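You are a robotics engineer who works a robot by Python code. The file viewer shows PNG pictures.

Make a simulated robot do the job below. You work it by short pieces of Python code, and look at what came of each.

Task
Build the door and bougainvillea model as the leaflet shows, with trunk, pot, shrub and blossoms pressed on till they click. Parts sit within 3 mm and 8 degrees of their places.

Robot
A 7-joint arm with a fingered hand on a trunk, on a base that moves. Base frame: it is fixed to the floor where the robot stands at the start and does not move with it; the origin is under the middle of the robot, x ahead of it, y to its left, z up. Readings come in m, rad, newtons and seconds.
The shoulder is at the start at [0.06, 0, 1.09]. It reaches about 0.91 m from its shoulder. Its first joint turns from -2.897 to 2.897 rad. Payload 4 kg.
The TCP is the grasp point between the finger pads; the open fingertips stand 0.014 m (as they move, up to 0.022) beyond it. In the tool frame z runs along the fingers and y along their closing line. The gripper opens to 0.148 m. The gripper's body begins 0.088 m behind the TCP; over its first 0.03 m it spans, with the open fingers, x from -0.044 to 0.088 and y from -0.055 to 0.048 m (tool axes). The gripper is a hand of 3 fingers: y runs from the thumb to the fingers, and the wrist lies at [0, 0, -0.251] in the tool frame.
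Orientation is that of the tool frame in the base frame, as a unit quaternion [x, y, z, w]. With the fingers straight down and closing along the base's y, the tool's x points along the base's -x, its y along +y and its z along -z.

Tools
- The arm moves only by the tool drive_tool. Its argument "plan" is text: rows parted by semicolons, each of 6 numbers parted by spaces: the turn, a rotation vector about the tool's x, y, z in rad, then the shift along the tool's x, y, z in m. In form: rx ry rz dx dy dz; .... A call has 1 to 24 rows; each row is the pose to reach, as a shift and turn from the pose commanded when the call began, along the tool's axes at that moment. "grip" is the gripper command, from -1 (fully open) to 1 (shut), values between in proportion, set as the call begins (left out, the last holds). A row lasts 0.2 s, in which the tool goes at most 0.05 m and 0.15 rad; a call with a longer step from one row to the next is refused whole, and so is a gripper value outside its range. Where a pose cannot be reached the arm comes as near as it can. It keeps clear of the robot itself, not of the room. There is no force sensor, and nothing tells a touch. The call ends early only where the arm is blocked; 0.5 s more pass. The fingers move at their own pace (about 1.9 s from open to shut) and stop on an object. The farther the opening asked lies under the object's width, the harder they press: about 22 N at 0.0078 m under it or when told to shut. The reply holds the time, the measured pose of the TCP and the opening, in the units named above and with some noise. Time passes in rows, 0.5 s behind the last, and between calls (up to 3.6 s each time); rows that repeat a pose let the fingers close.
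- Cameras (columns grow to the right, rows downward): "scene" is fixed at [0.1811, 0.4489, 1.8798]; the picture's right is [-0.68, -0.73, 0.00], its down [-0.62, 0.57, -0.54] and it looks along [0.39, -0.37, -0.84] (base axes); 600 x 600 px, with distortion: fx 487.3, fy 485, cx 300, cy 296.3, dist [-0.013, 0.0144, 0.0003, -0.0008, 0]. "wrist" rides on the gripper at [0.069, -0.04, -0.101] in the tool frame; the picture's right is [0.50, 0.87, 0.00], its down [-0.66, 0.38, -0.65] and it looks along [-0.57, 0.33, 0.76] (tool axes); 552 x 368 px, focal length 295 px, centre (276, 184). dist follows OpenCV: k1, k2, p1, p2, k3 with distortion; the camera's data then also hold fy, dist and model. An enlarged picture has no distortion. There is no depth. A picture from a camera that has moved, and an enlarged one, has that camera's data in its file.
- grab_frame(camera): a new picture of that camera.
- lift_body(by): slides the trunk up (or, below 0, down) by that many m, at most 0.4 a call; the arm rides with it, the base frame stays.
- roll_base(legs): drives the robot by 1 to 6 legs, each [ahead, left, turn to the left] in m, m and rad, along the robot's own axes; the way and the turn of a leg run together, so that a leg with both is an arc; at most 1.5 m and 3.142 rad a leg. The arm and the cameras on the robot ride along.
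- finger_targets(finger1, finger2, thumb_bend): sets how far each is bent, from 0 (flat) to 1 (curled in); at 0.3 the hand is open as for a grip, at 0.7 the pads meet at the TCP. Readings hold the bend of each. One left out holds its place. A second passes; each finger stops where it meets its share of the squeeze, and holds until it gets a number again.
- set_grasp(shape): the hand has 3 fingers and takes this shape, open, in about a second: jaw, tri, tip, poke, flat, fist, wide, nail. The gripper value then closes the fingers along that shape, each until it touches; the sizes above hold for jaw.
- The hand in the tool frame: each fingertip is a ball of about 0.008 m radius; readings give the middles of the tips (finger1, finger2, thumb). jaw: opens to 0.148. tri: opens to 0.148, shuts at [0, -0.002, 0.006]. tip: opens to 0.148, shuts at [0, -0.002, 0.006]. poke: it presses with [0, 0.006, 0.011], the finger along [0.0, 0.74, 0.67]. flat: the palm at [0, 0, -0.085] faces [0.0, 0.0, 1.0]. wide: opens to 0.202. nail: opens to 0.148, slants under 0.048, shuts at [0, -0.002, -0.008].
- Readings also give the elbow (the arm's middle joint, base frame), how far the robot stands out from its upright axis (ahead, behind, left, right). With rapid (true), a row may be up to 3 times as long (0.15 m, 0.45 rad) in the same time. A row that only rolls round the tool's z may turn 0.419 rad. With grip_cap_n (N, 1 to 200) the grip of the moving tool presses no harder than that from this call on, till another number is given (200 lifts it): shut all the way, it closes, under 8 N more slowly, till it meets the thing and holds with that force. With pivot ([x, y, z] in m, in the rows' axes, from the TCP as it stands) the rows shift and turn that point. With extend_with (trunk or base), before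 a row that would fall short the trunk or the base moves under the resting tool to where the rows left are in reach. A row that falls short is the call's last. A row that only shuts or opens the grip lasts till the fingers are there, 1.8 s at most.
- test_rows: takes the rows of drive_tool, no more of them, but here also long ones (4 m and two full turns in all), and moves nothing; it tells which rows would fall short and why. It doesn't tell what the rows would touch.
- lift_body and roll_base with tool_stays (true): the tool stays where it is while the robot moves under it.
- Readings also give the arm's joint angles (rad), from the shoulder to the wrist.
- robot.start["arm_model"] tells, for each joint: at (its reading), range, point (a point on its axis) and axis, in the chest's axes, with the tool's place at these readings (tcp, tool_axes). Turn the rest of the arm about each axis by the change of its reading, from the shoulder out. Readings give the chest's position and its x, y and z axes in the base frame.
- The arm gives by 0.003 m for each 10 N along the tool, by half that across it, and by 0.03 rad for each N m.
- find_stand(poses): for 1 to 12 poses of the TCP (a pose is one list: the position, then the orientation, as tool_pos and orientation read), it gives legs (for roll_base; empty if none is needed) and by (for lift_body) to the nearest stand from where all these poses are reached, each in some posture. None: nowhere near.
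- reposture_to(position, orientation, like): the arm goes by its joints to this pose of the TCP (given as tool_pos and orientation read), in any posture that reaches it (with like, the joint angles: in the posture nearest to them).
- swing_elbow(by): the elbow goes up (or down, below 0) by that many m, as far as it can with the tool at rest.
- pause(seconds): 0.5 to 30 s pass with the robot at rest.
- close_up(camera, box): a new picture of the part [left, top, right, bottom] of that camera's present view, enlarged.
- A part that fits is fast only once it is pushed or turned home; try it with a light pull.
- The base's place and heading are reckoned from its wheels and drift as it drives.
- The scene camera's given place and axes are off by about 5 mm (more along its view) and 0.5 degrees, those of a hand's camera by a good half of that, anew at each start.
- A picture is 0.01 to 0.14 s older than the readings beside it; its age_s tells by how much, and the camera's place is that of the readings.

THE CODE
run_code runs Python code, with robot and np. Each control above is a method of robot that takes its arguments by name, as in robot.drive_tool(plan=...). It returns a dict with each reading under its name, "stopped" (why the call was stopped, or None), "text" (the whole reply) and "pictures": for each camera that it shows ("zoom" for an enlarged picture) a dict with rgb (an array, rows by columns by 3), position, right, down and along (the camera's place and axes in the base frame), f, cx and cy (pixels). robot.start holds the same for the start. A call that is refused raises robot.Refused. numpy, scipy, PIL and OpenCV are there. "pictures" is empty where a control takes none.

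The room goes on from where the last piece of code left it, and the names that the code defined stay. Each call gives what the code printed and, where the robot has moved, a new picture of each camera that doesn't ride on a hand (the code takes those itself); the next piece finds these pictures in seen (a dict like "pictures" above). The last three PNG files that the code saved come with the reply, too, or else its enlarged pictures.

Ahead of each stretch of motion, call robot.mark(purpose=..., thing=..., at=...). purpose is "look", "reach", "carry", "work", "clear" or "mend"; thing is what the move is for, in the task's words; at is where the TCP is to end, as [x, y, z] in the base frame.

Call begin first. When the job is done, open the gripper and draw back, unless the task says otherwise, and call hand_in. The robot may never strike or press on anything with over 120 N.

Request:
begin()

```text
The code runs in /workdir/runs/start0.
t: 0.0
tool_pos: [0.3257, -0.2261, 1.1297]
orientation: [0.0, 1.0, 0.0, 0.001]
width: 0.148
shape: jaw
bend: [0.3, 0.3, 0.3]
fingertips: [[0.0703, 0.0405, 0.0056], [-0.0707, 0.0408, 0.0062], [0.0003, -0.0822, 0.0065]]
joint angles: [-0.941, -0.379, -1.339, 1.859, -0.375, 1.386, -1.88]
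elbow: [0.018, -0.1163, 1.4048]
trunk travel left (down, up): [-0.525, 0.065]
robot x, y, heading: [0.0, 0.0015, 0.003]
stands out: [0.408, 0.285, 0.327, 0.317]
chest position: [0.0, -0.0003, 1.0895]
chest axes: [[1.0, 0.0, 0.0], [0.0, 1.0, 0.0], [0.0, 0.0, 1.0]]
at 0 s; pictures: scene
```

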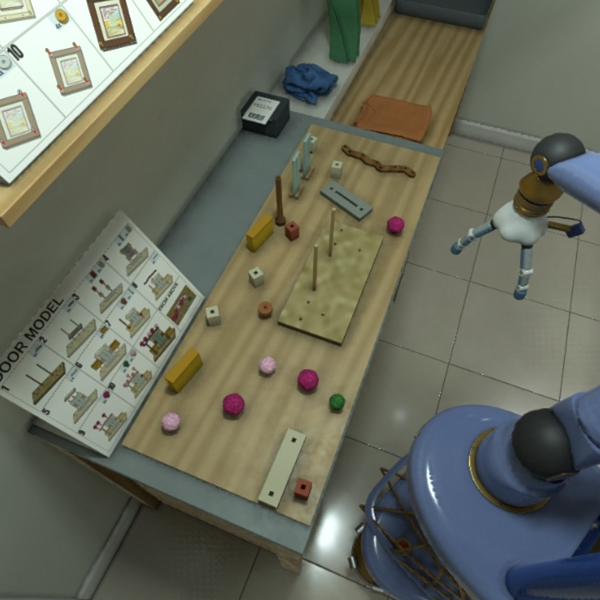

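```python
print(robot.start.keys())
print(robot.start['text'])
print(robot.start['arm_model'])
from PIL import Image
def save(p,name):
    Image.fromarray(np.asarray(p['rgb']).astype(np.uint8)).save(name)
r=robot.close_up(camera='scene',box=[0,200,220,460])
print(r['text'])
z=r['pictures']['zoom']; print({k:v for k,v in z.items() if k!='rgb'}, z['rgb'].shape)
save(z,'leaf.png')
p=robot.start['pictures']['scene']; print({k:v for k,v in p.items() if k!='rgb'})
r=robot.close_up(camera='scene',box=[220,110,450,340]); save(r['pictures']['zoom'],'a.png')
r=robot.close_up(camera='scene',box=[130,290,370,530]); save(r['pictures']['zoom'],'b.png')
```

```text
dict_keys(['stopped', 'text', 't', 'tool_pos', 'orientation', 'width', 'shape', 'bend', 'fingertips', 'joint angles', 'elbow', 'trunk travel left (down, up)', 'robot x, y, heading', 'stands out', 'chest position', 'chest axes', 'pictures', 'arm_model'])
t: 0.0
tool_pos: [0.3257, -0.2261, 1.1297]
orientation: [0.0, 1.0, 0.0, 0.001]
width: 0.148
shape: jaw
bend: [0.3, 0.3, 0.3]
fingertips: [[0.0703, 0.0405, 0.0056], [-0.0707, 0.0408, 0.0062], [0.0003, -0.0822, 0.0065]]
joint angles: [-0.941, -0.379, -1.339, 1.859, -0.375, 1.386, -1.88]
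elbow: [0.018, -0.1163, 1.4048]
trunk travel left (down, up): [-0.525, 0.065]
robot x, y, heading: [0.0, 0.0015, 0.003]
stands out: [0.408, 0.285, 0.327, 0.317]
chest position: [0.0, -0.0003, 1.0895]
chest axes: [[1.0, 0.0, 0.0], [0.0, 1.0, 0.0], [0.0, 0.0, 1.0]]
{'at': [-0.94143, -0.37821, -1.33919, 1.85947, -0.37437, 1.38632, -1.87955], 'range': [[-2.86234, 2.86234], [-1.46608, 2.05949], [-2.56563, 2.56563], [0.03491, 2.56563], [-2.86234, 2.86234], [-2.00713, 2.00713], [-3.00197, 3.00197]], 'point': [[0.06, 0.0, -0.1617], [0.06, 0.0, 0.0002], [0.0381, -0.0301, 0.094], [0.0202, -0.1151, 0.3161], [0.119, -0.1606, 0.3305], [0.3249, -0.2264, 0.2902], [0.3249, -0.2264, 0.2202]], 'axis': [[0.0, 0.0, -1.0], [-0.8084, 0.5887, 0.0], [-0.2174, -0.2985, 0.9293], [0.3469, 0.8663, 0.3594], [0.9365, -0.2989, -0.1834], [0.304, 0.9527, -0.0001], [0.0, -0.0002, -1.0]], 'slides': [False, False, False, False, False, False, False], 'tcp': [0.3249, -0.2264, 0.0395], 'tool_axes': [[-1.0, 0.0001, 0.0], [0.0001, 1.0, -0.0002], [0.0, -0.0002, -1.0]]}
2.29 times; it has an f, cx and cy of its own
{'position': array([0.1811, 0.4489, 1.8798]), 'right': array([-0.6822, -0.7312,  0.    ]), 'down': array([-0.6162,  0.5749, -0.5384]), 'along': array([ 0.3936, -0.3673, -0.8427]), 'f': 1116.9, 'cx': 702.5, 'cy': 222.3, 'age_s': 0.035} (600, 600, 3)
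{'position': array([0.1811, 0.4489, 1.8798]), 'right': array([-0.6822, -0.7312,  0.    ]), 'down': array([-0.6162,  0.5749, -0.5384]), 'along': array([ 0.3936, -0.3673, -0.8427]), 'f': 487.3, 'cx': 300.0, 'cy': 296.3, 'fy': 485.0, 'dist': array([-0.013 ,  0.0144,  0.0003, -0.0008,  0.    ]), 'model': 'radial', 'age_s': 0.035}
at 0 s; pictures: leaf.png, a.png, b.png
```

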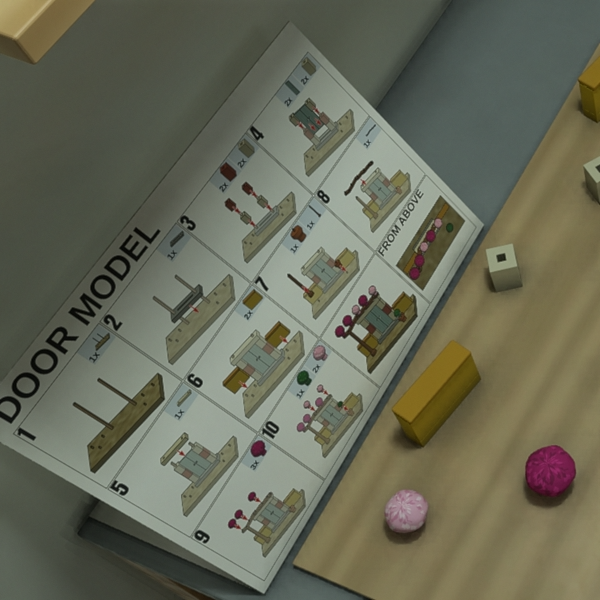

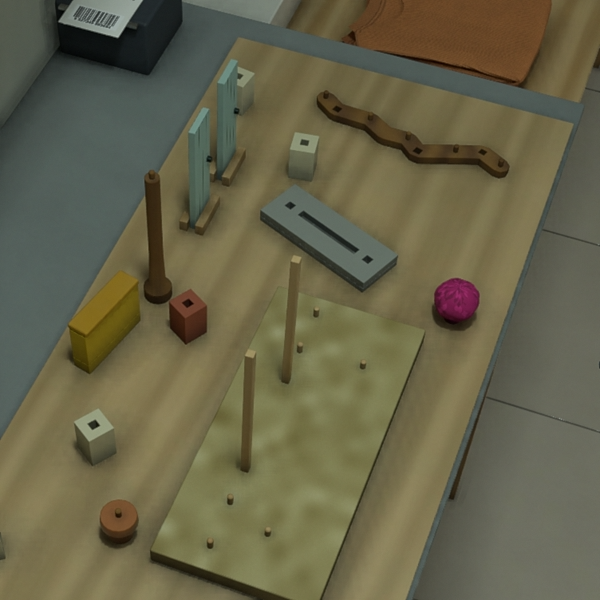

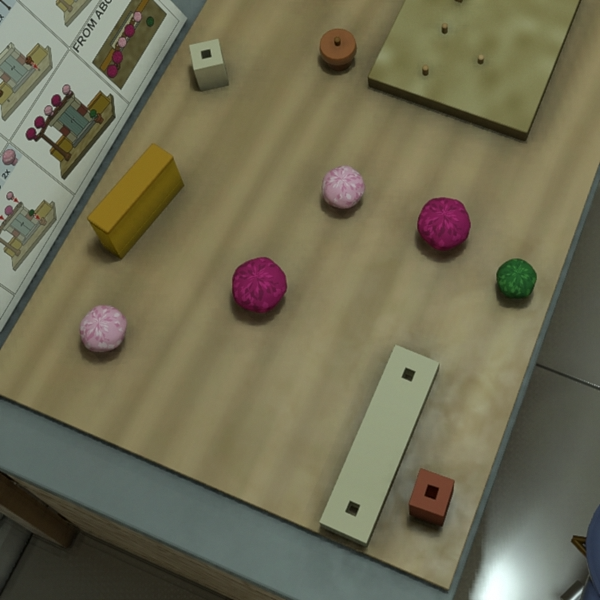

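```python
import cv2
def zoom(box,cam='scene'):
    r=robot.close_up(camera=cam,box=[int(b) for b in box]); return r['pictures']['zoom']
def ray(p,u,v):
    if 'dist' in p and p.get('dist') is not None:
        K=np.array([[p['f'],0,p['cx']],[0,p.get('fy',p['f']),p['cy']],[0,0,1]])
        xy=cv2.undistortPoints(np.array([[[u,v]]],float),K,np.array(p['dist'],float))[0,0]
    else:
        xy=[(u-p['cx'])/p['f'],(v-p['cy'])/p['f']]
    d=np.array(p['along'])+xy[0]*np.array(p['right'])+xy[1]*np.array(p['down'])
    return np.array(p['position']),d/np.linalg.norm(d)
def proj(p,X):
    X=np.asarray(X,float)-np.array(p['position'])
    z=X@np.array(p['along']); x=X@np.array(p['right'])/z; y=X@np.array(p['down'])/z
    if 'dist' in p and p.get('dist') is not None:
        k1,k2,p1,p2,k3=p['dist']; r2=x*x+y*y; s=1+k1*r2+k2*r2*r2+k3*r2**3
        x,y=x*s+2*p1*x*y+p2*(r2+2*x*x), y*s+p1*(r2+2*y*y)+2*p2*x*y
    return np.stack([p['cx']+p['f']*x,p['cy']+p.get('fy',p['f'])*y],-1)
def onz(p,u,v,z):
    o,d=ray(p,u,v); return o+d*(z-o[2])/d[2]
S0=robot.start['pictures']['scene']
zl=zoom([0,200,220,460])
# leaflet corners in leaf.png
c=[(-25,430),(290,22),(484,226),(263,594)]
dirs=[ray(zl,*q)[1] for q in c]
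tiles=[]
for x0 in (0,55,110):
    for y0 in (205,260,315,365):
        tiles.append(zoom([x0,y0,x0+100,y0+100]))
def rect(W,H,dirs,tiles):
    # homography from the sheet to ray directions
    al=np.array(S0['along']);ri=np.array(S0['right']);dn=np.array(S0['down'])
    pts=np.float32([[d@ri/(d@al),d@dn/(d@al)] for d in dirs])
    Hm=cv2.getPerspectiveTransform(np.float32([[0,0],[W,0],[W,H],[0,H]]),pts)
    uu,vv=np.meshgrid(np.arange(W),np.arange(H))
    q=np.stack([uu,vv,np.ones_like(uu)],-1)@Hm.T; q=q[...,:2]/q[...,2:]
    X=np.array(S0['position'])+al+q[...,:1]*ri+q[...,1:]*dn
    acc=np.zeros((H,W,3));w=np.zeros((H,W,1))
    for t in tiles:
        uv=proj(t,X).astype(np.float32)
        im=cv2.remap(np.asarray(t['rgb']),uv[...,0],uv[...,1],cv2.INTER_CUBIC)
        m=((uv[...,0]>2)&(uv[...,0]<597)&(uv[...,1]>2)&(uv[...,1]<597))[...,None]
        acc+=im*m;w+=m
    return (acc/np.maximum(w,1))
L=rect(2400,1700,dirs,tiles)
L=np.clip(L*1.6,0,255).astype(np.uint8)
Image.fromarray(L).resize((1400,990)).save('L.png')
Image.fromarray(L[150:1200,:1250]).save('L1.png')
Image.fromarray(L[150:1200,1150:]).save('L2.png')
```

```text
at 0 s; pictures: L.png, L1.png, L2.png
```

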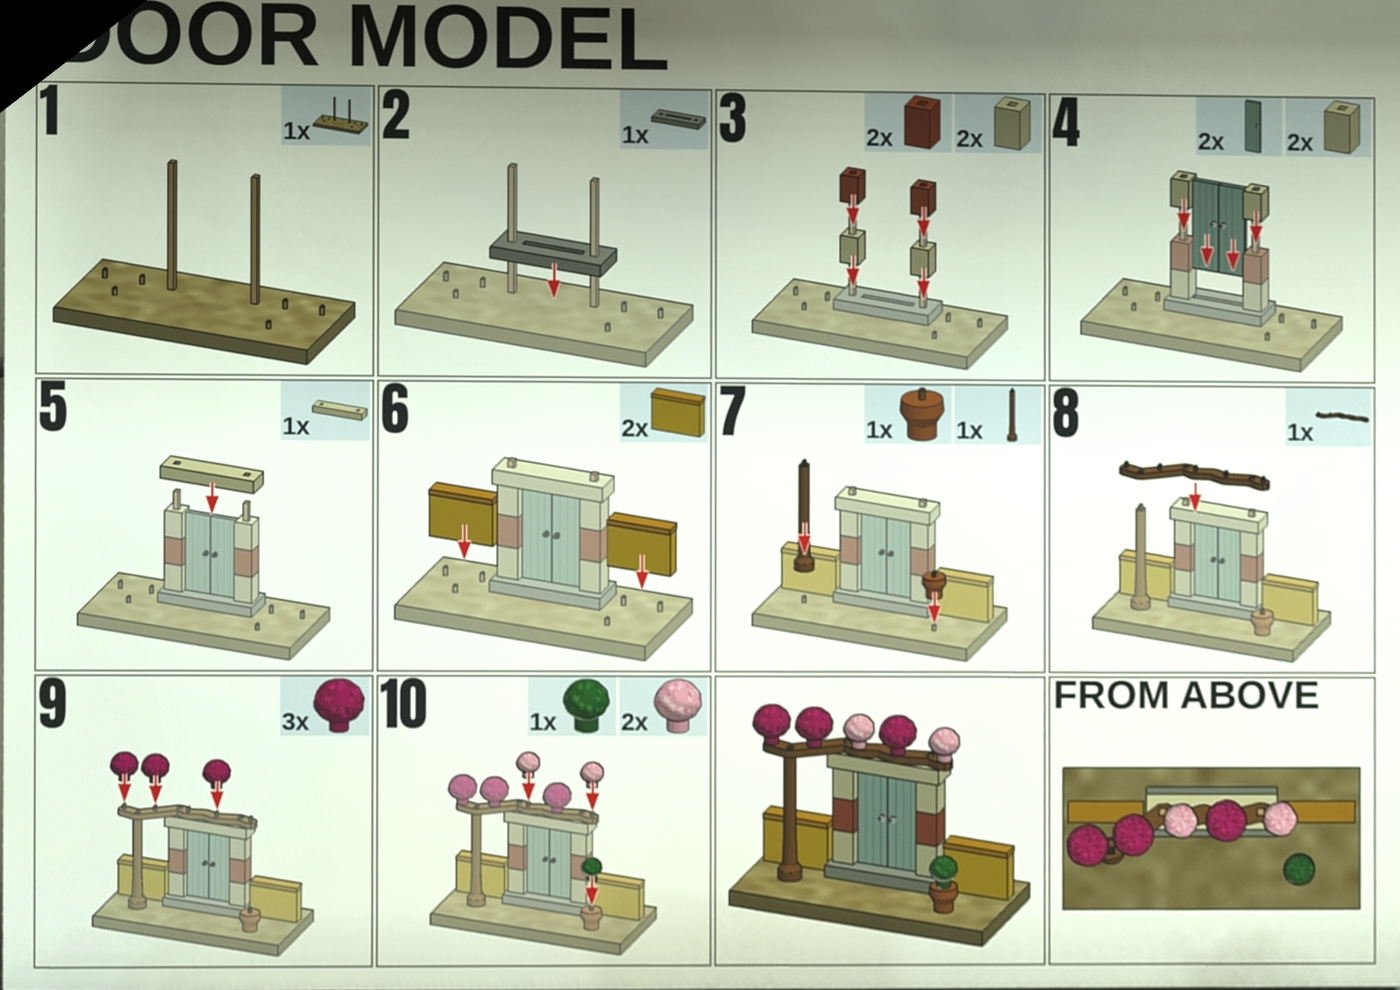

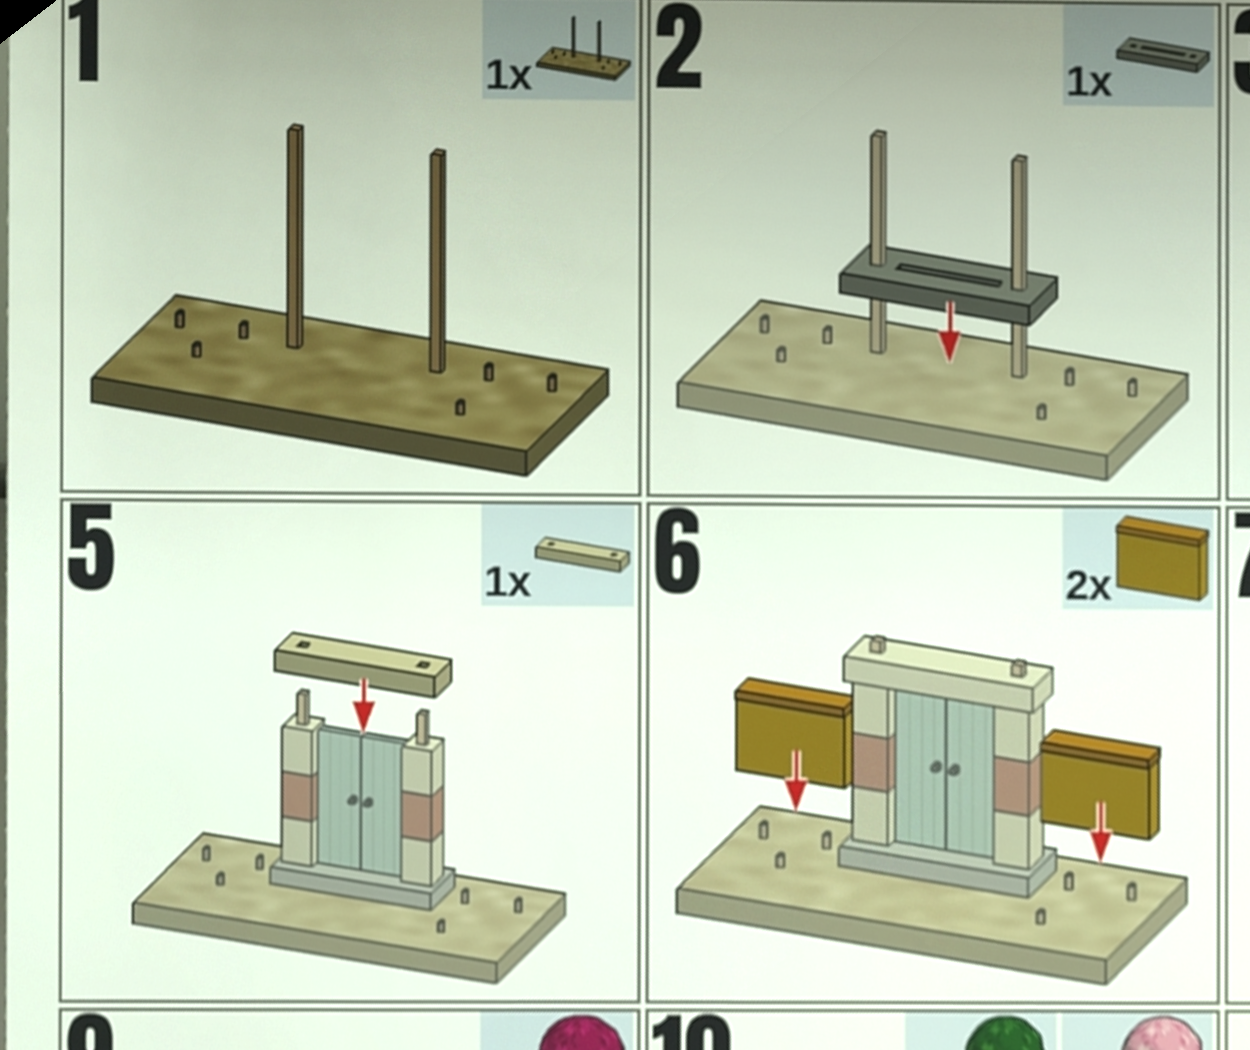

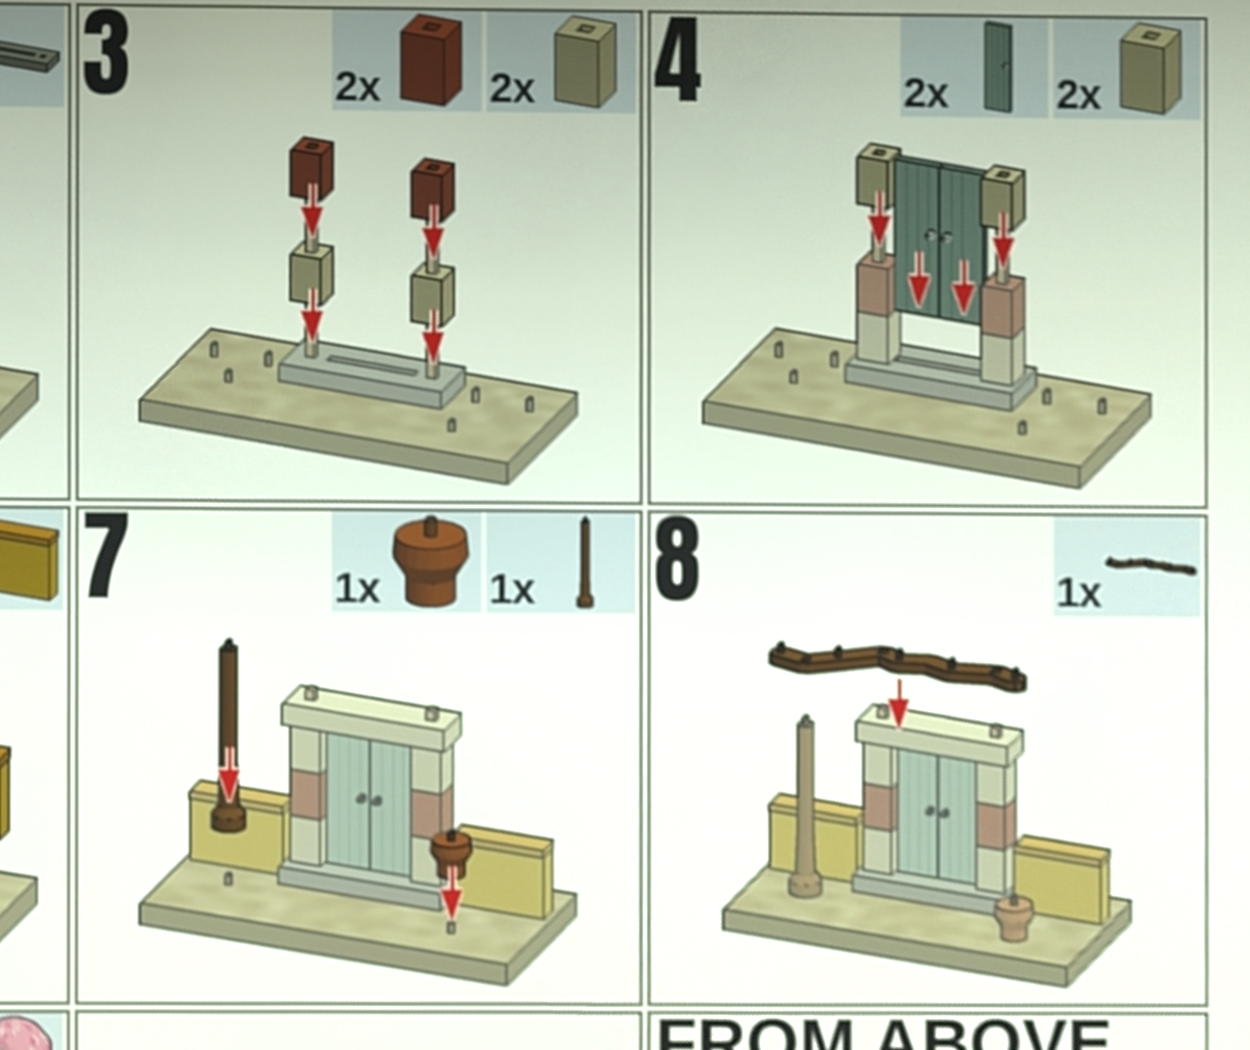

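```python
Image.fromarray(L[1140:1700,:1250]).save('L3.png')
Image.fromarray(L[1140:1700,1200:]).resize((1800,840),Image.LANCZOS).save('L4.png')
def mosaic(ims,ncol,name):
    ims=[np.asarray(i['rgb']) if isinstance(i,dict) else i for i in ims]
    while len(ims)%ncol: ims.append(np.zeros_like(ims[0]))
    Image.fromarray(np.vstack([np.hstack(ims[i:i+ncol]) for i in range(0,len(ims),ncol)]).astype(np.uint8)).save(name)
Z={}
Z['door']=zoom([250,120,350,220]);Z['branch']=zoom([325,125,425,225]);Z['wall']=zoom([230,165,330,265]);Z['base1']=zoom([300,195,400,295])
mosaic([Z['door'],Z['branch'],Z['wall'],Z['base1']],2,'m.png')
```

```text
at 0 s; pictures: L3.png, L4.png, m.png
```

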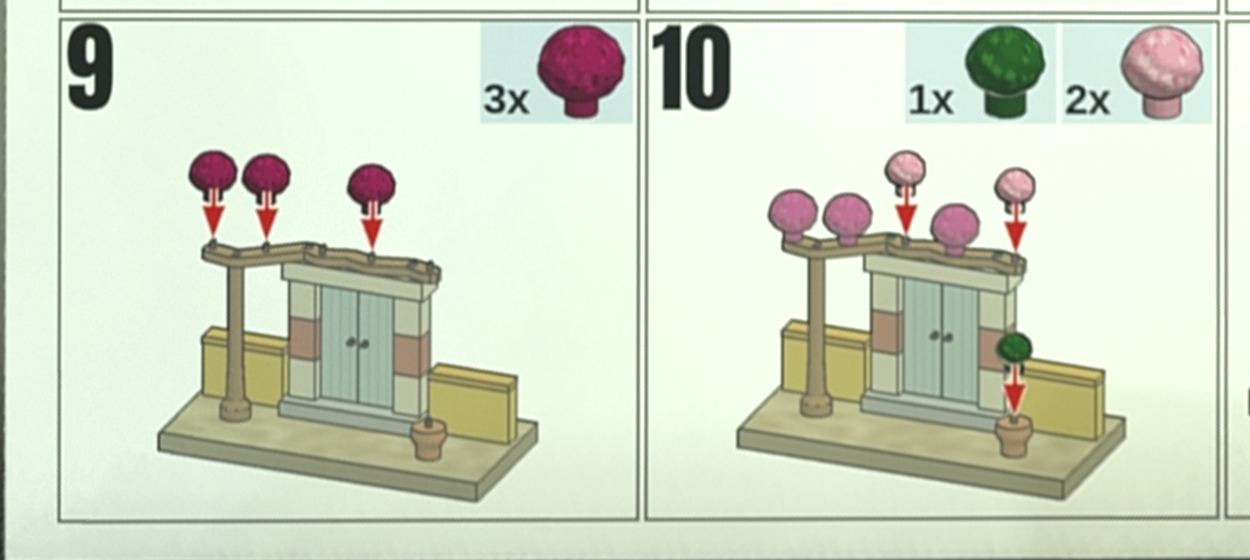

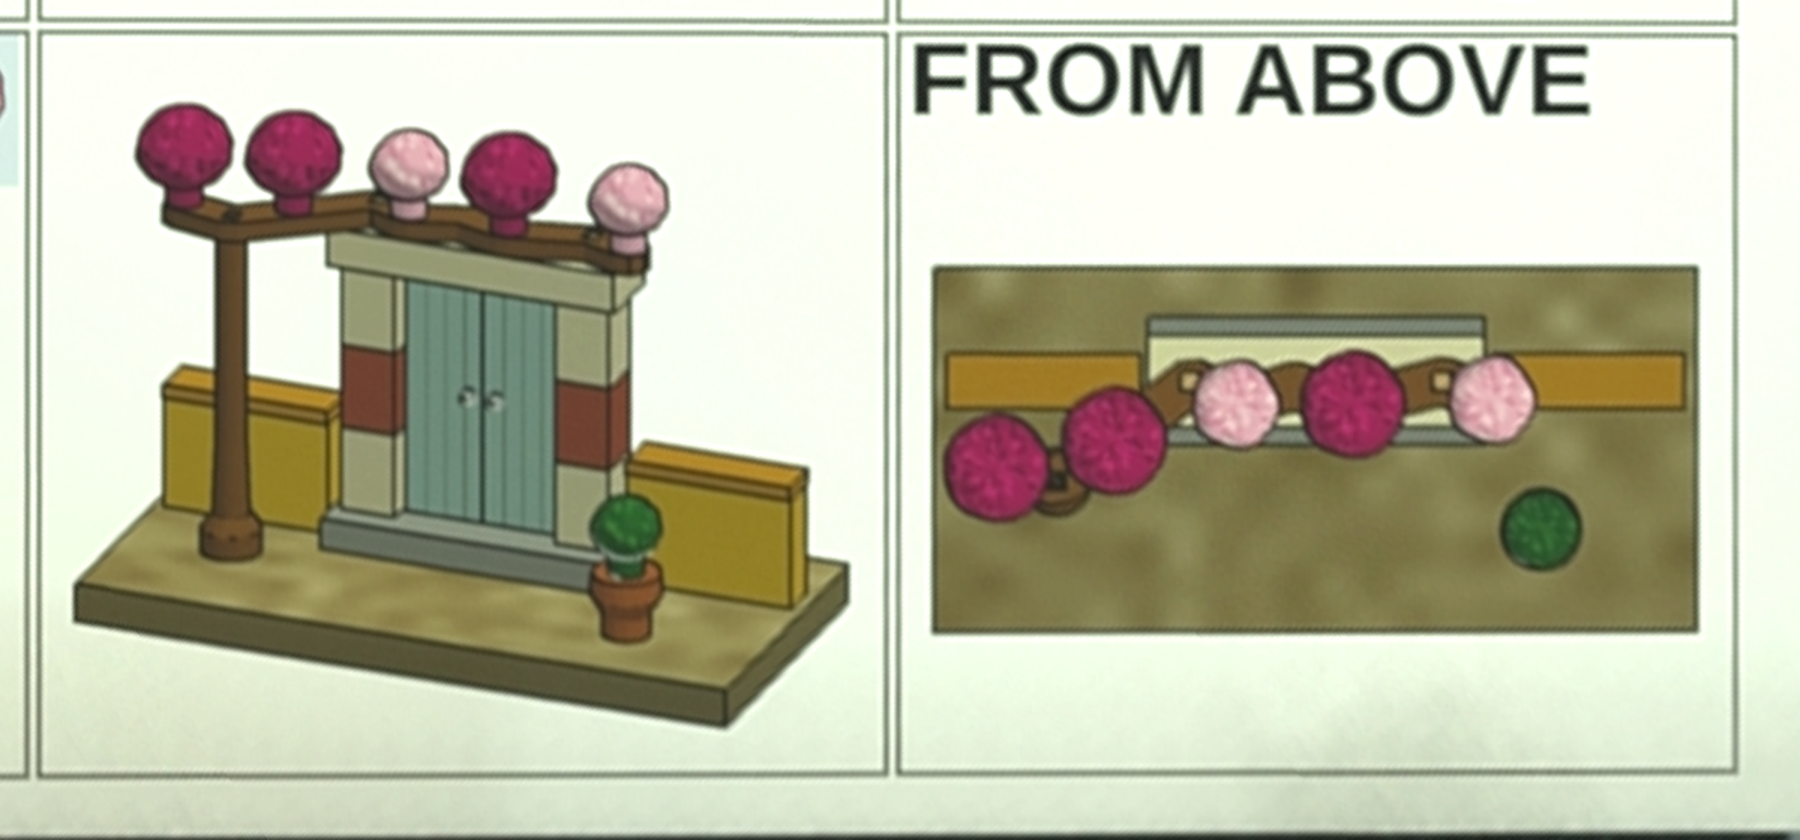

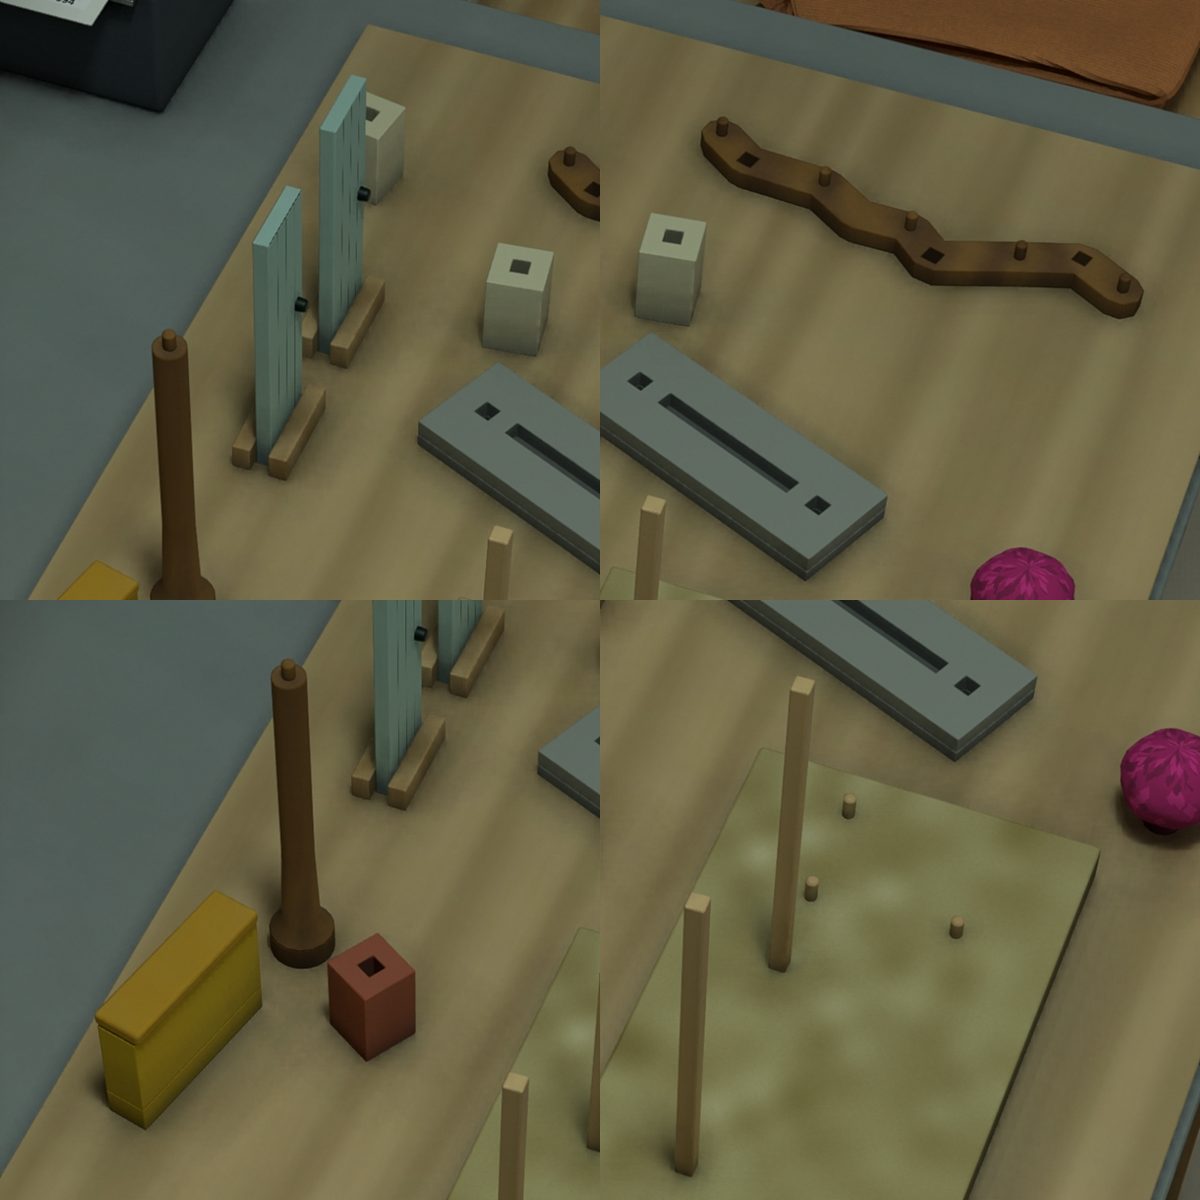

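```python
r=robot.grab_frame(camera='wrist'); W0=r['pictures']['wrist']; print({k:v for k,v in W0.items() if k!='rgb'}); print(r['text'])
Image.fromarray(W0['rgb']).resize((1104,736),Image.LANCZOS).save('w.png')
Z['base2']=zoom([265,255,365,355]);Z['b3']=zoom([190,250,290,350]);Z['b4']=zoom([150,340,250,440]);Z['b5']=zoom([250,335,350,435]);Z['b6']=zoom([240,420,340,520]);Z['b7']=zoom([340,180,440,280])
mosaic([Z[k] for k in ['base2','b3','b4','b5','b6','b7']],3,'m.png')
```

```text
{'position': array([ 0.2557, -0.2663,  1.2299]), 'right': array([-5.005e-01,  8.657e-01, -8.000e-04]), 'down': array([0.6546, 0.379 , 0.6541]), 'along': array([ 0.5666,  0.3269, -0.7564]), 'f': 295.2, 'cx': 276.0, 'cy': 184.0, 'age_s': 0.03}
taken
at 0 s; pictures: w.png, m.png
```

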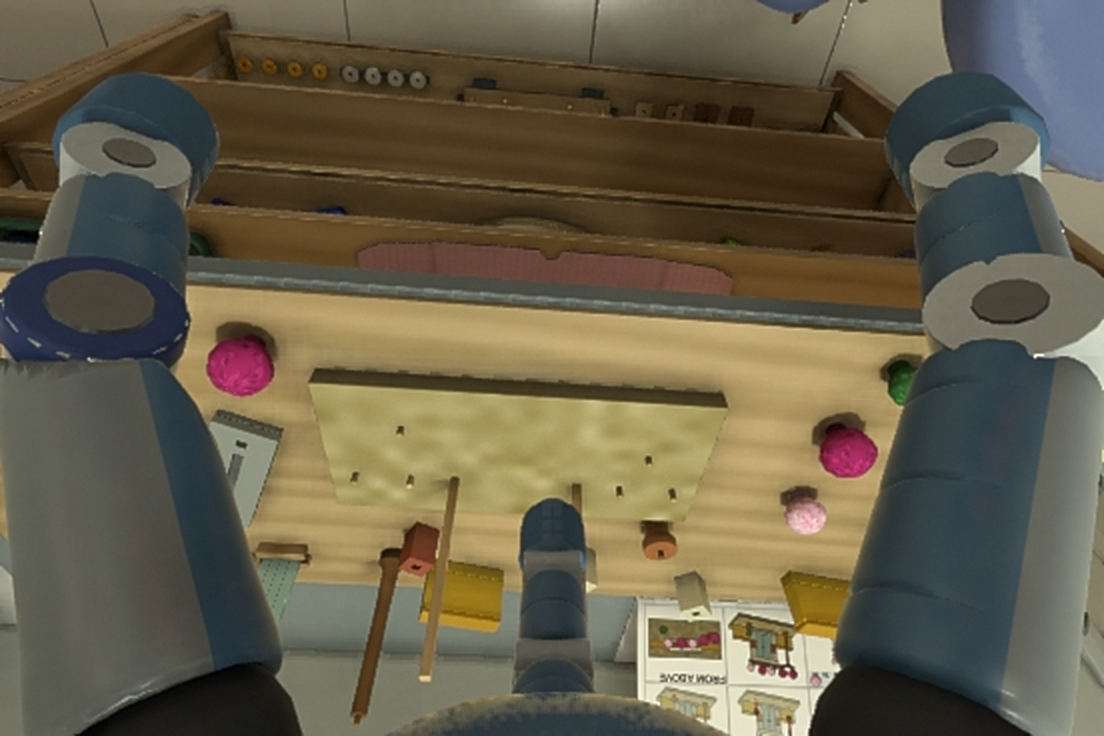

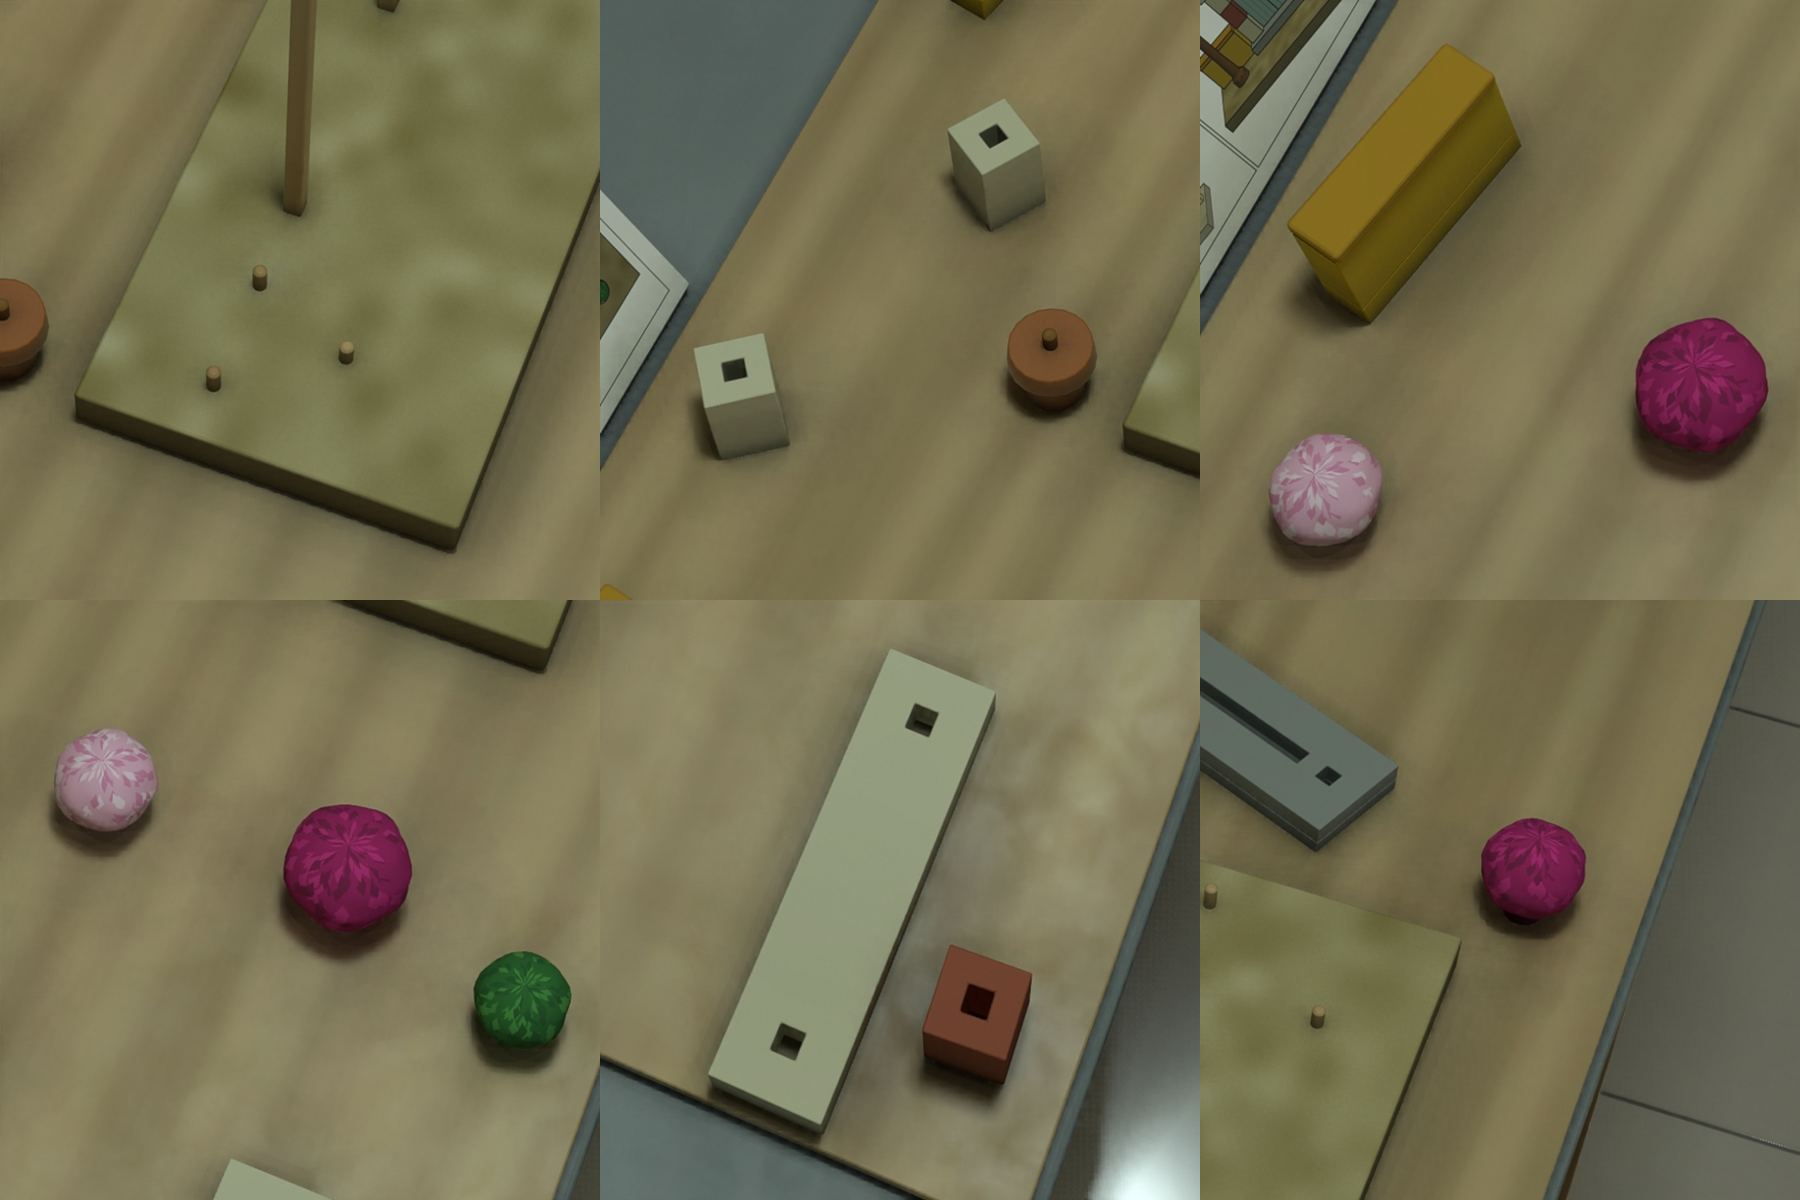

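```python
def tri(obs):
    A=np.zeros((3,3));b=np.zeros(3);rs=[]
    for p,u,v in obs:
        o,d=ray(p,u,v);M=np.eye(3)-np.outer(d,d);A+=M;b+=M@o;rs.append((o,M))
    X=np.linalg.solve(A,b)
    return X,[round(float(np.linalg.norm(M@(X-o)))*1000,2) for o,M in rs]
np.set_printoptions(precision=4,suppress=True,linewidth=160)
print(tri([(Z['base1'],498,250),(W0,154.5,191)]))
print(tri([(Z['base2'],459,527),(W0,364,203.5)]))
print(tri([(Z['base1'],203,85),(W0,213,340)]))
print(tri([(Z['wall'],289,65),(W0,178.5,361)]))
WZ={}
WZ['a']=zoom([140,170,278,262],'wrist');WZ['b']=zoom([270,180,408,272],'wrist');WZ['c']=zoom([150,270,288,362],'wrist');WZ['d']=zoom([80,150,218,242],'wrist')
for k in WZ: print(k,WZ[k]['rgb'].shape,{kk:v for kk,v in WZ[k].items() if kk!='rgb'})
mosaic([WZ[k] for k in 'abcd'],2,'m.png')
```

```text
(array([ 0.6354, -0.2772,  0.8757]), [2.22, 2.22])
(array([0.4853, 0.0322, 0.8812]), [3.93, 3.93])
(array([ 0.683 , -0.1237,  1.0589]), [1.34, 1.34])
(array([ 0.8702, -0.1207,  1.0321]), [1.37, 1.37])
a (368, 552, 3) {'position': array([ 0.2557, -0.2663,  1.2299]), 'right': array([-0.5005,  0.8657, -0.0008]), 'down': array([0.6546, 0.379 , 0.6541]), 'along': array([ 0.5666,  0.3269, -0.7564]), 'f': 1180.8, 'cx': 544.0, 'cy': 56.0, 'age_s': 0.03}
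b (368, 552, 3) {'position': array([ 0.2557, -0.2663,  1.2299]), 'right': array([-0.5005,  0.8657, -0.0008]), 'down': array([0.6546, 0.379 , 0.6541]), 'along': array([ 0.5666,  0.3269, -0.7564]), 'f': 1180.8, 'cx': 24.0, 'cy': 16.0, 'age_s': 0.03}
c (368, 552, 3) {'position': array([ 0.2557, -0.2663,  1.2299]), 'right': array([-0.5005,  0.8657, -0.0008]), 'down': array([0.6546, 0.379 , 0.6541]), 'along': array([ 0.5666,  0.3269, -0.7564]), 'f': 1180.8, 'cx': 504.0, 'cy': -344.0, 'age_s': 0.03}
d (368, 552, 3) {'position': array([ 0.2557, -0.2663,  1.2299]), 'right': array([-0.5005,  0.8657, -0.0008]), 'down': array([0.6546, 0.379 , 0.6541]), 'along': array([ 0.5666,  0.3269, -0.7564]), 'f': 1180.8, 'cx': 784.0, 'cy': 136.0, 'age_s': 0.03}
at 0 s; pictures: m.png
```

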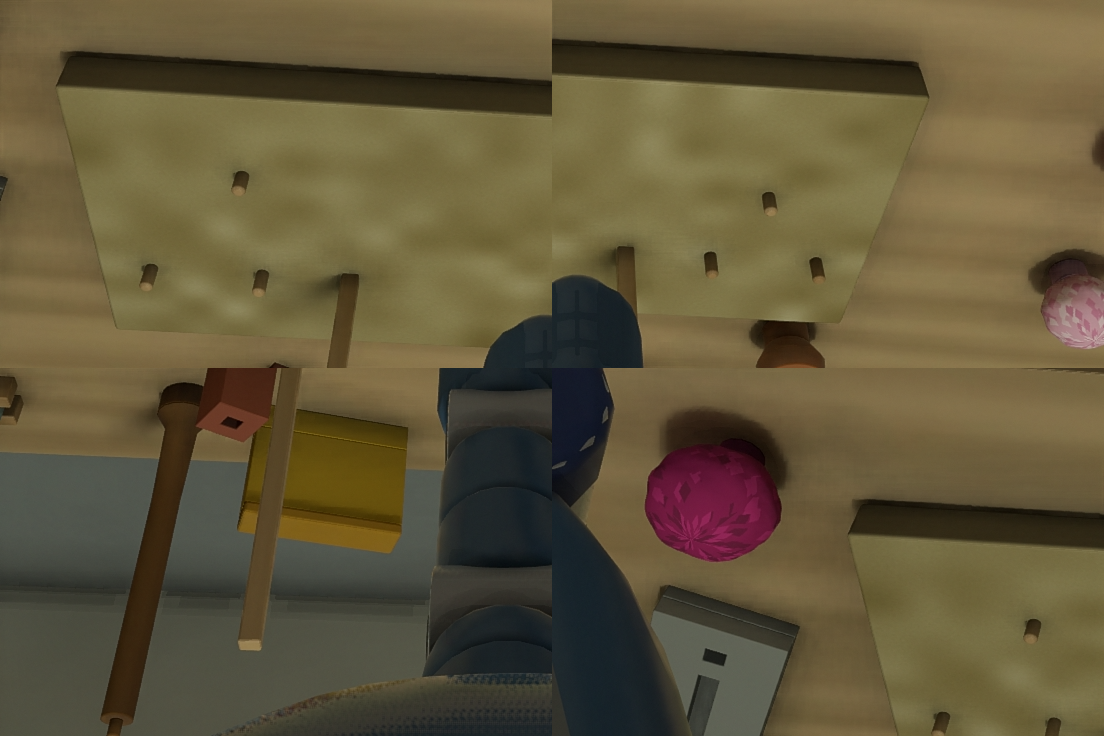

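```python
pairs={'c_nr':[(Z['base1'],498,250),(WZ['a'],57,86)],'c_nl':[(Z['base2'],459,527),(WZ['b'],376,97)],
'c_fr':[(Z['base1'],162,147),(WZ['a'],117,328)],'c_fl':[(Z['base2'],77,396),(WZ['b'],290,322)],
'c_nl_b':[(Z['base2'],454,547),(WZ['b'],366,65)],
'pot_pin':[(Z['base1'],357,321),(WZ['a'],239,190)],'wr2':[(Z['base1'],249,198),(WZ['a'],147,285)],'wr1':[(Z['base1'],211,281),(WZ['a'],259,291)],
'tr_pin':[(Z['base2'],346,347),(WZ['b'],218,210)],'wl1':[(Z['base2'],259,271),(WZ['b'],160,272)],'wl2':[(Z['base2'],213,372),(WZ['b'],266,277)],
'postR':[(Z['base1'],203,85),(WZ['c'],250,277)],'red':[(Z['wall'],372,366),(WZ['c'],231,55)],'sillh':[(Z['b7'],129,176),(WZ['d'],162,289)]}
for k,v in pairs.items(): print(k,*tri(v))
# top view
ft=[]
for x0 in range(130,440,90):
    for y0 in range(110,520,90):
        ft.append(zoom([x0,y0,x0+100,y0+100]))
def topview(ims,z,xr,yr,res):
    ys=np.arange(yr[1],yr[0],-res);xs=np.arange(xr[1],xr[0],-res)
    Y,X=np.meshgrid(ys,xs);P=np.stack([X,Y,np.full_like(X,z)],-1)
    acc=np.zeros(X.shape+(3,));w=np.zeros(X.shape+(1,))
    for t in ims:
        uv=proj(t,P).astype(np.float32);h,wd=t['rgb'].shape[:2]
        m=((uv[...,0]>1)&(uv[...,0]<wd-2)&(uv[...,1]>1)&(uv[...,1]<h-2))[...,None]
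        acc+=cv2.remap(np.asarray(t['rgb']),uv[...,0],uv[...,1],cv2.INTER_LINEAR)*m;w+=m
    return (acc/np.maximum(w,1)).astype(np.uint8)
T=topview(ft,0.875,(0.2,1.2),(-0.55,0.55),0.0008)
T=np.ascontiguousarray(np.clip(T*1.4,0,255).astype(np.uint8))
for x in np.arange(0.2,1.21,0.1):
    v=int((1.2-x)/0.0008);cv2.line(T,(0,v),(T.shape[1],v),(255,255,255),1);cv2.putText(T,f'{x:.1f}',(0,v-2),0,0.5,(255,255,0),1)
for y in np.arange(-0.5,0.51,0.1):
    u=int((0.55-y)/0.0008);cv2.line(T,(u,0),(u,T.shape[0]),(255,255,255),1);cv2.putText(T,f'{y:.1f}',(u+2,15),0,0.5,(255,255,0),1)
Image.fromarray(T).save('top.png')
Z['hand']=zoom([440,200,550,310]);save(Z['hand'],'hand.png')
```

```text
c_nr [ 0.6354 -0.2771  0.8765] [1.83, 1.83]
c_nl [0.4855 0.0324 0.8822] [3.47, 3.47]
c_fr [ 0.7787 -0.2085  0.8793] [1.81, 1.81]
c_fl [0.6289 0.1014 0.8823] [3.06, 3.06]
c_nl_b [0.4859 0.0323 0.8632] [4.1, 4.1]
pot_pin [ 0.6446 -0.1939  0.8884] [2.41, 2.41]
wr2 [ 0.7242 -0.2082  0.8901] [2.22, 2.22]
wr1 [ 0.7021 -0.1622  0.8906] [2.28, 2.28]
tr_pin [0.5694 0.0119 0.8903] [3.19, 3.19]
wl1 [0.6177 0.0135 0.892 ] [3.22, 3.22]
wl2 [0.596  0.0588 0.892 ] [3.3, 3.3]
postR [ 0.6836 -0.1244  1.0579] [1.37, 1.37]
red [ 0.8111 -0.1107  0.9024] [1.54, 1.54]
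sillh [ 0.7448 -0.3098  0.8725] [1.33, 1.33]
at 0 s; pictures: top.png, hand.png
```

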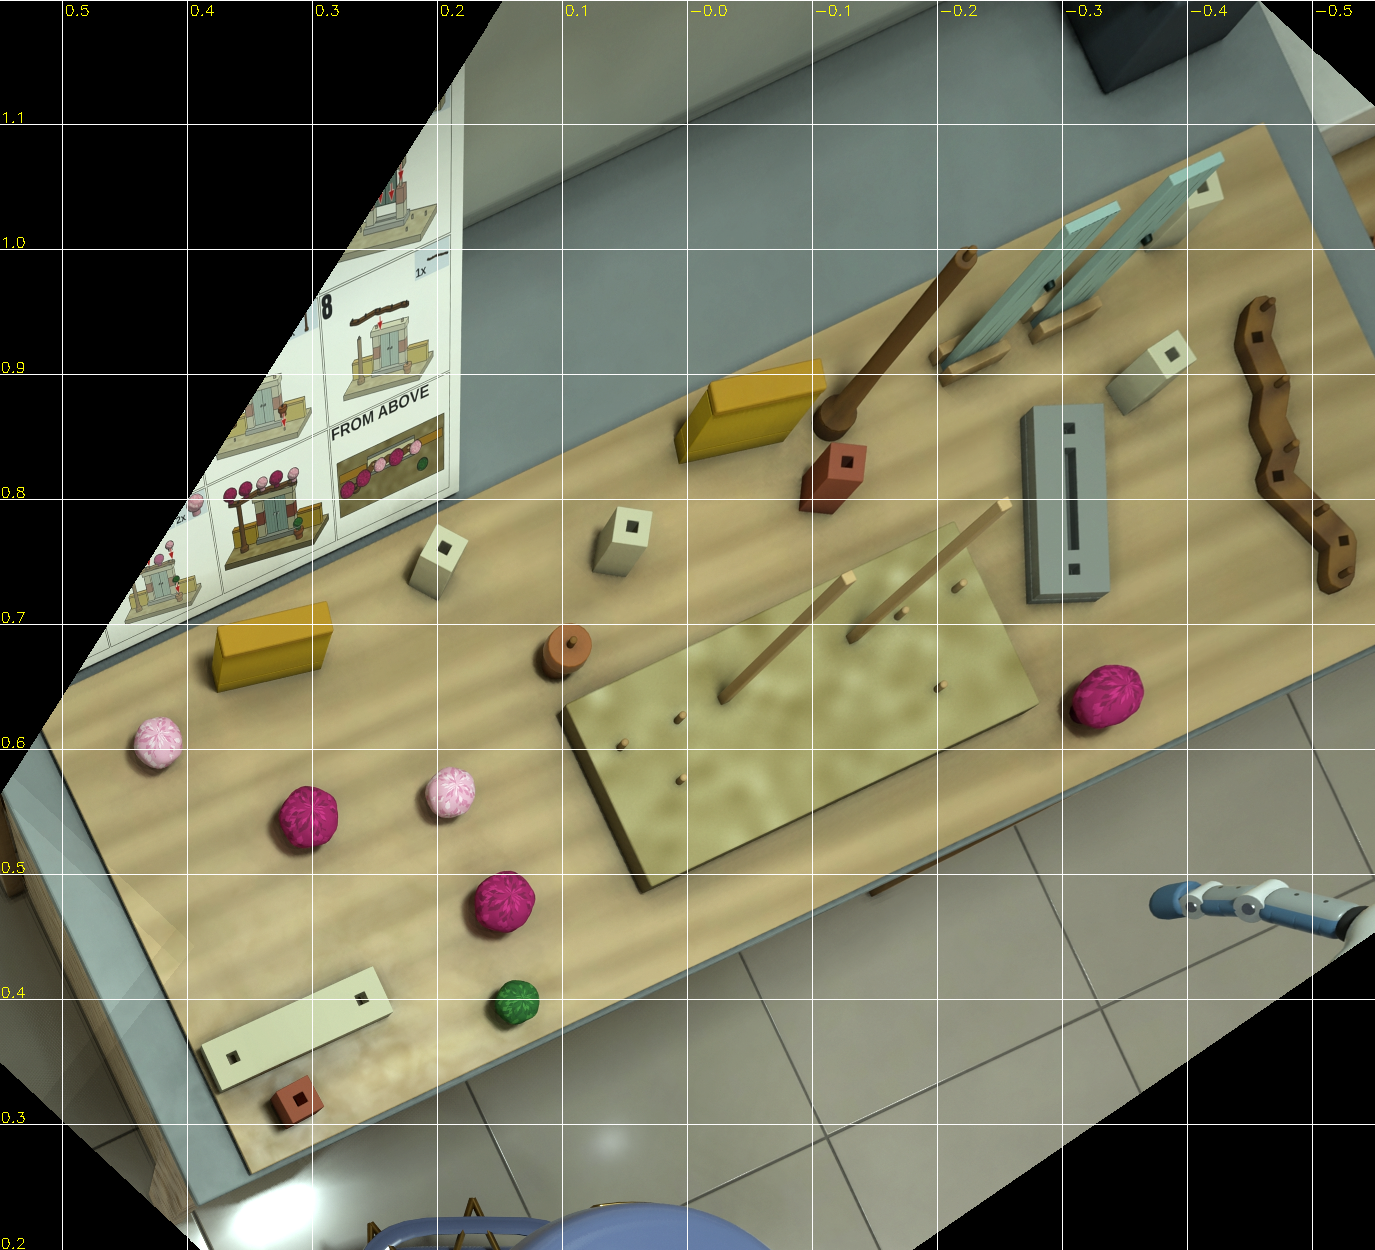

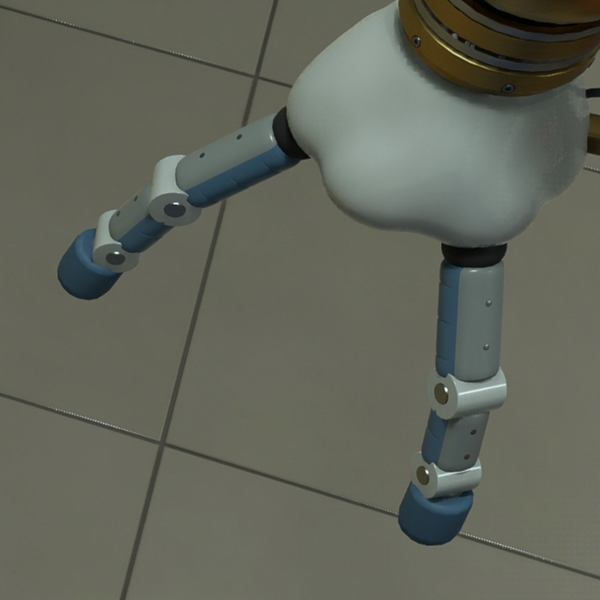

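```python
a=zoom([270,380,490,600]);save(a,'a.png')
b=zoom([400,380,600,580]);save(b,'b.png')
wz=zoom([60,0,480,170],'wrist');Image.fromarray(wz['rgb']).resize((1104,736)).save('w.png')
U=np.array([0.436,-0.9,0]);V=np.array([0.9,0.436,0])
for q in [(303,556),(443,150),(310,524),(440,156)]:
    X=onz(S0,*q,0.855);print(q,X,X@U,X@V)
for q in [(294,572),(396,300),(350,565)]:
    X=onz(S0,*q,0.0);print(q,X,X@U,X@V)
from scipy.spatial.transform import Rotation as Rot
def Rdown(yaw):
    # yaw = heading of the tool's y axis in the base frame
    y=np.array([np.cos(yaw),np.sin(yaw),0]);z=np.array([0,0,-1.]);return np.stack([np.cross(y,z),y,z],1)
def pose(p,R): return [float(x) for x in p]+[float(x) for x in Rot.from_matrix(R).as_quat()]
R=Rdown(np.pi/2)
for ps in [[(0.683,-0.124,1.12),(0.636,-0.024,1.12),(0.79,-0.305,0.87),(0.66,-0.07,0.89)],[(0.683,-0.124,1.12),(1.0,-0.37,0.89)],[(0.683,-0.124,1.12),(0.74,0.2,0.89)]]:
    print(robot.find_stand(poses=[pose(p,R) for p in ps])['text'])
```

```text
(303, 556) [0.2342 0.3914 0.855 ] -0.2501567051031897 0.3813941513921413
(443, 150) [ 0.7527 -0.6913  0.855 ] 0.9503251774806509 0.37600252745245305
(310, 524) [0.2649 0.3441 0.855 ] -0.19418260282147554 0.3884563415780198
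(440, 156) [ 0.742  -0.6627  0.855 ] 0.9199510469598439 0.37884015320924025
(294, 572) [0.2642 0.3983 0.    ] -0.24327170159740708 0.4114107153865
(396, 300) [ 0.7458 -0.6768  0.    ] 0.9342906053402711 0.3761209554660956
(350, 565) [0.1499 0.2456 0.    ] -0.15571239766459777 0.2420268203893108
legs: [[0.225, -0.225, 0.0]]
by: 0.0
legs: [[0.375, -0.45, 0.0], [0.0, 0.0, 0.524]]
by: 0.0
legs: [[0.225, -0.15, 0.0], [0.0, 0.0, 0.262]]
by: 0.0
at 0 s; pictures: scene, a.png, b.png, w.png
```

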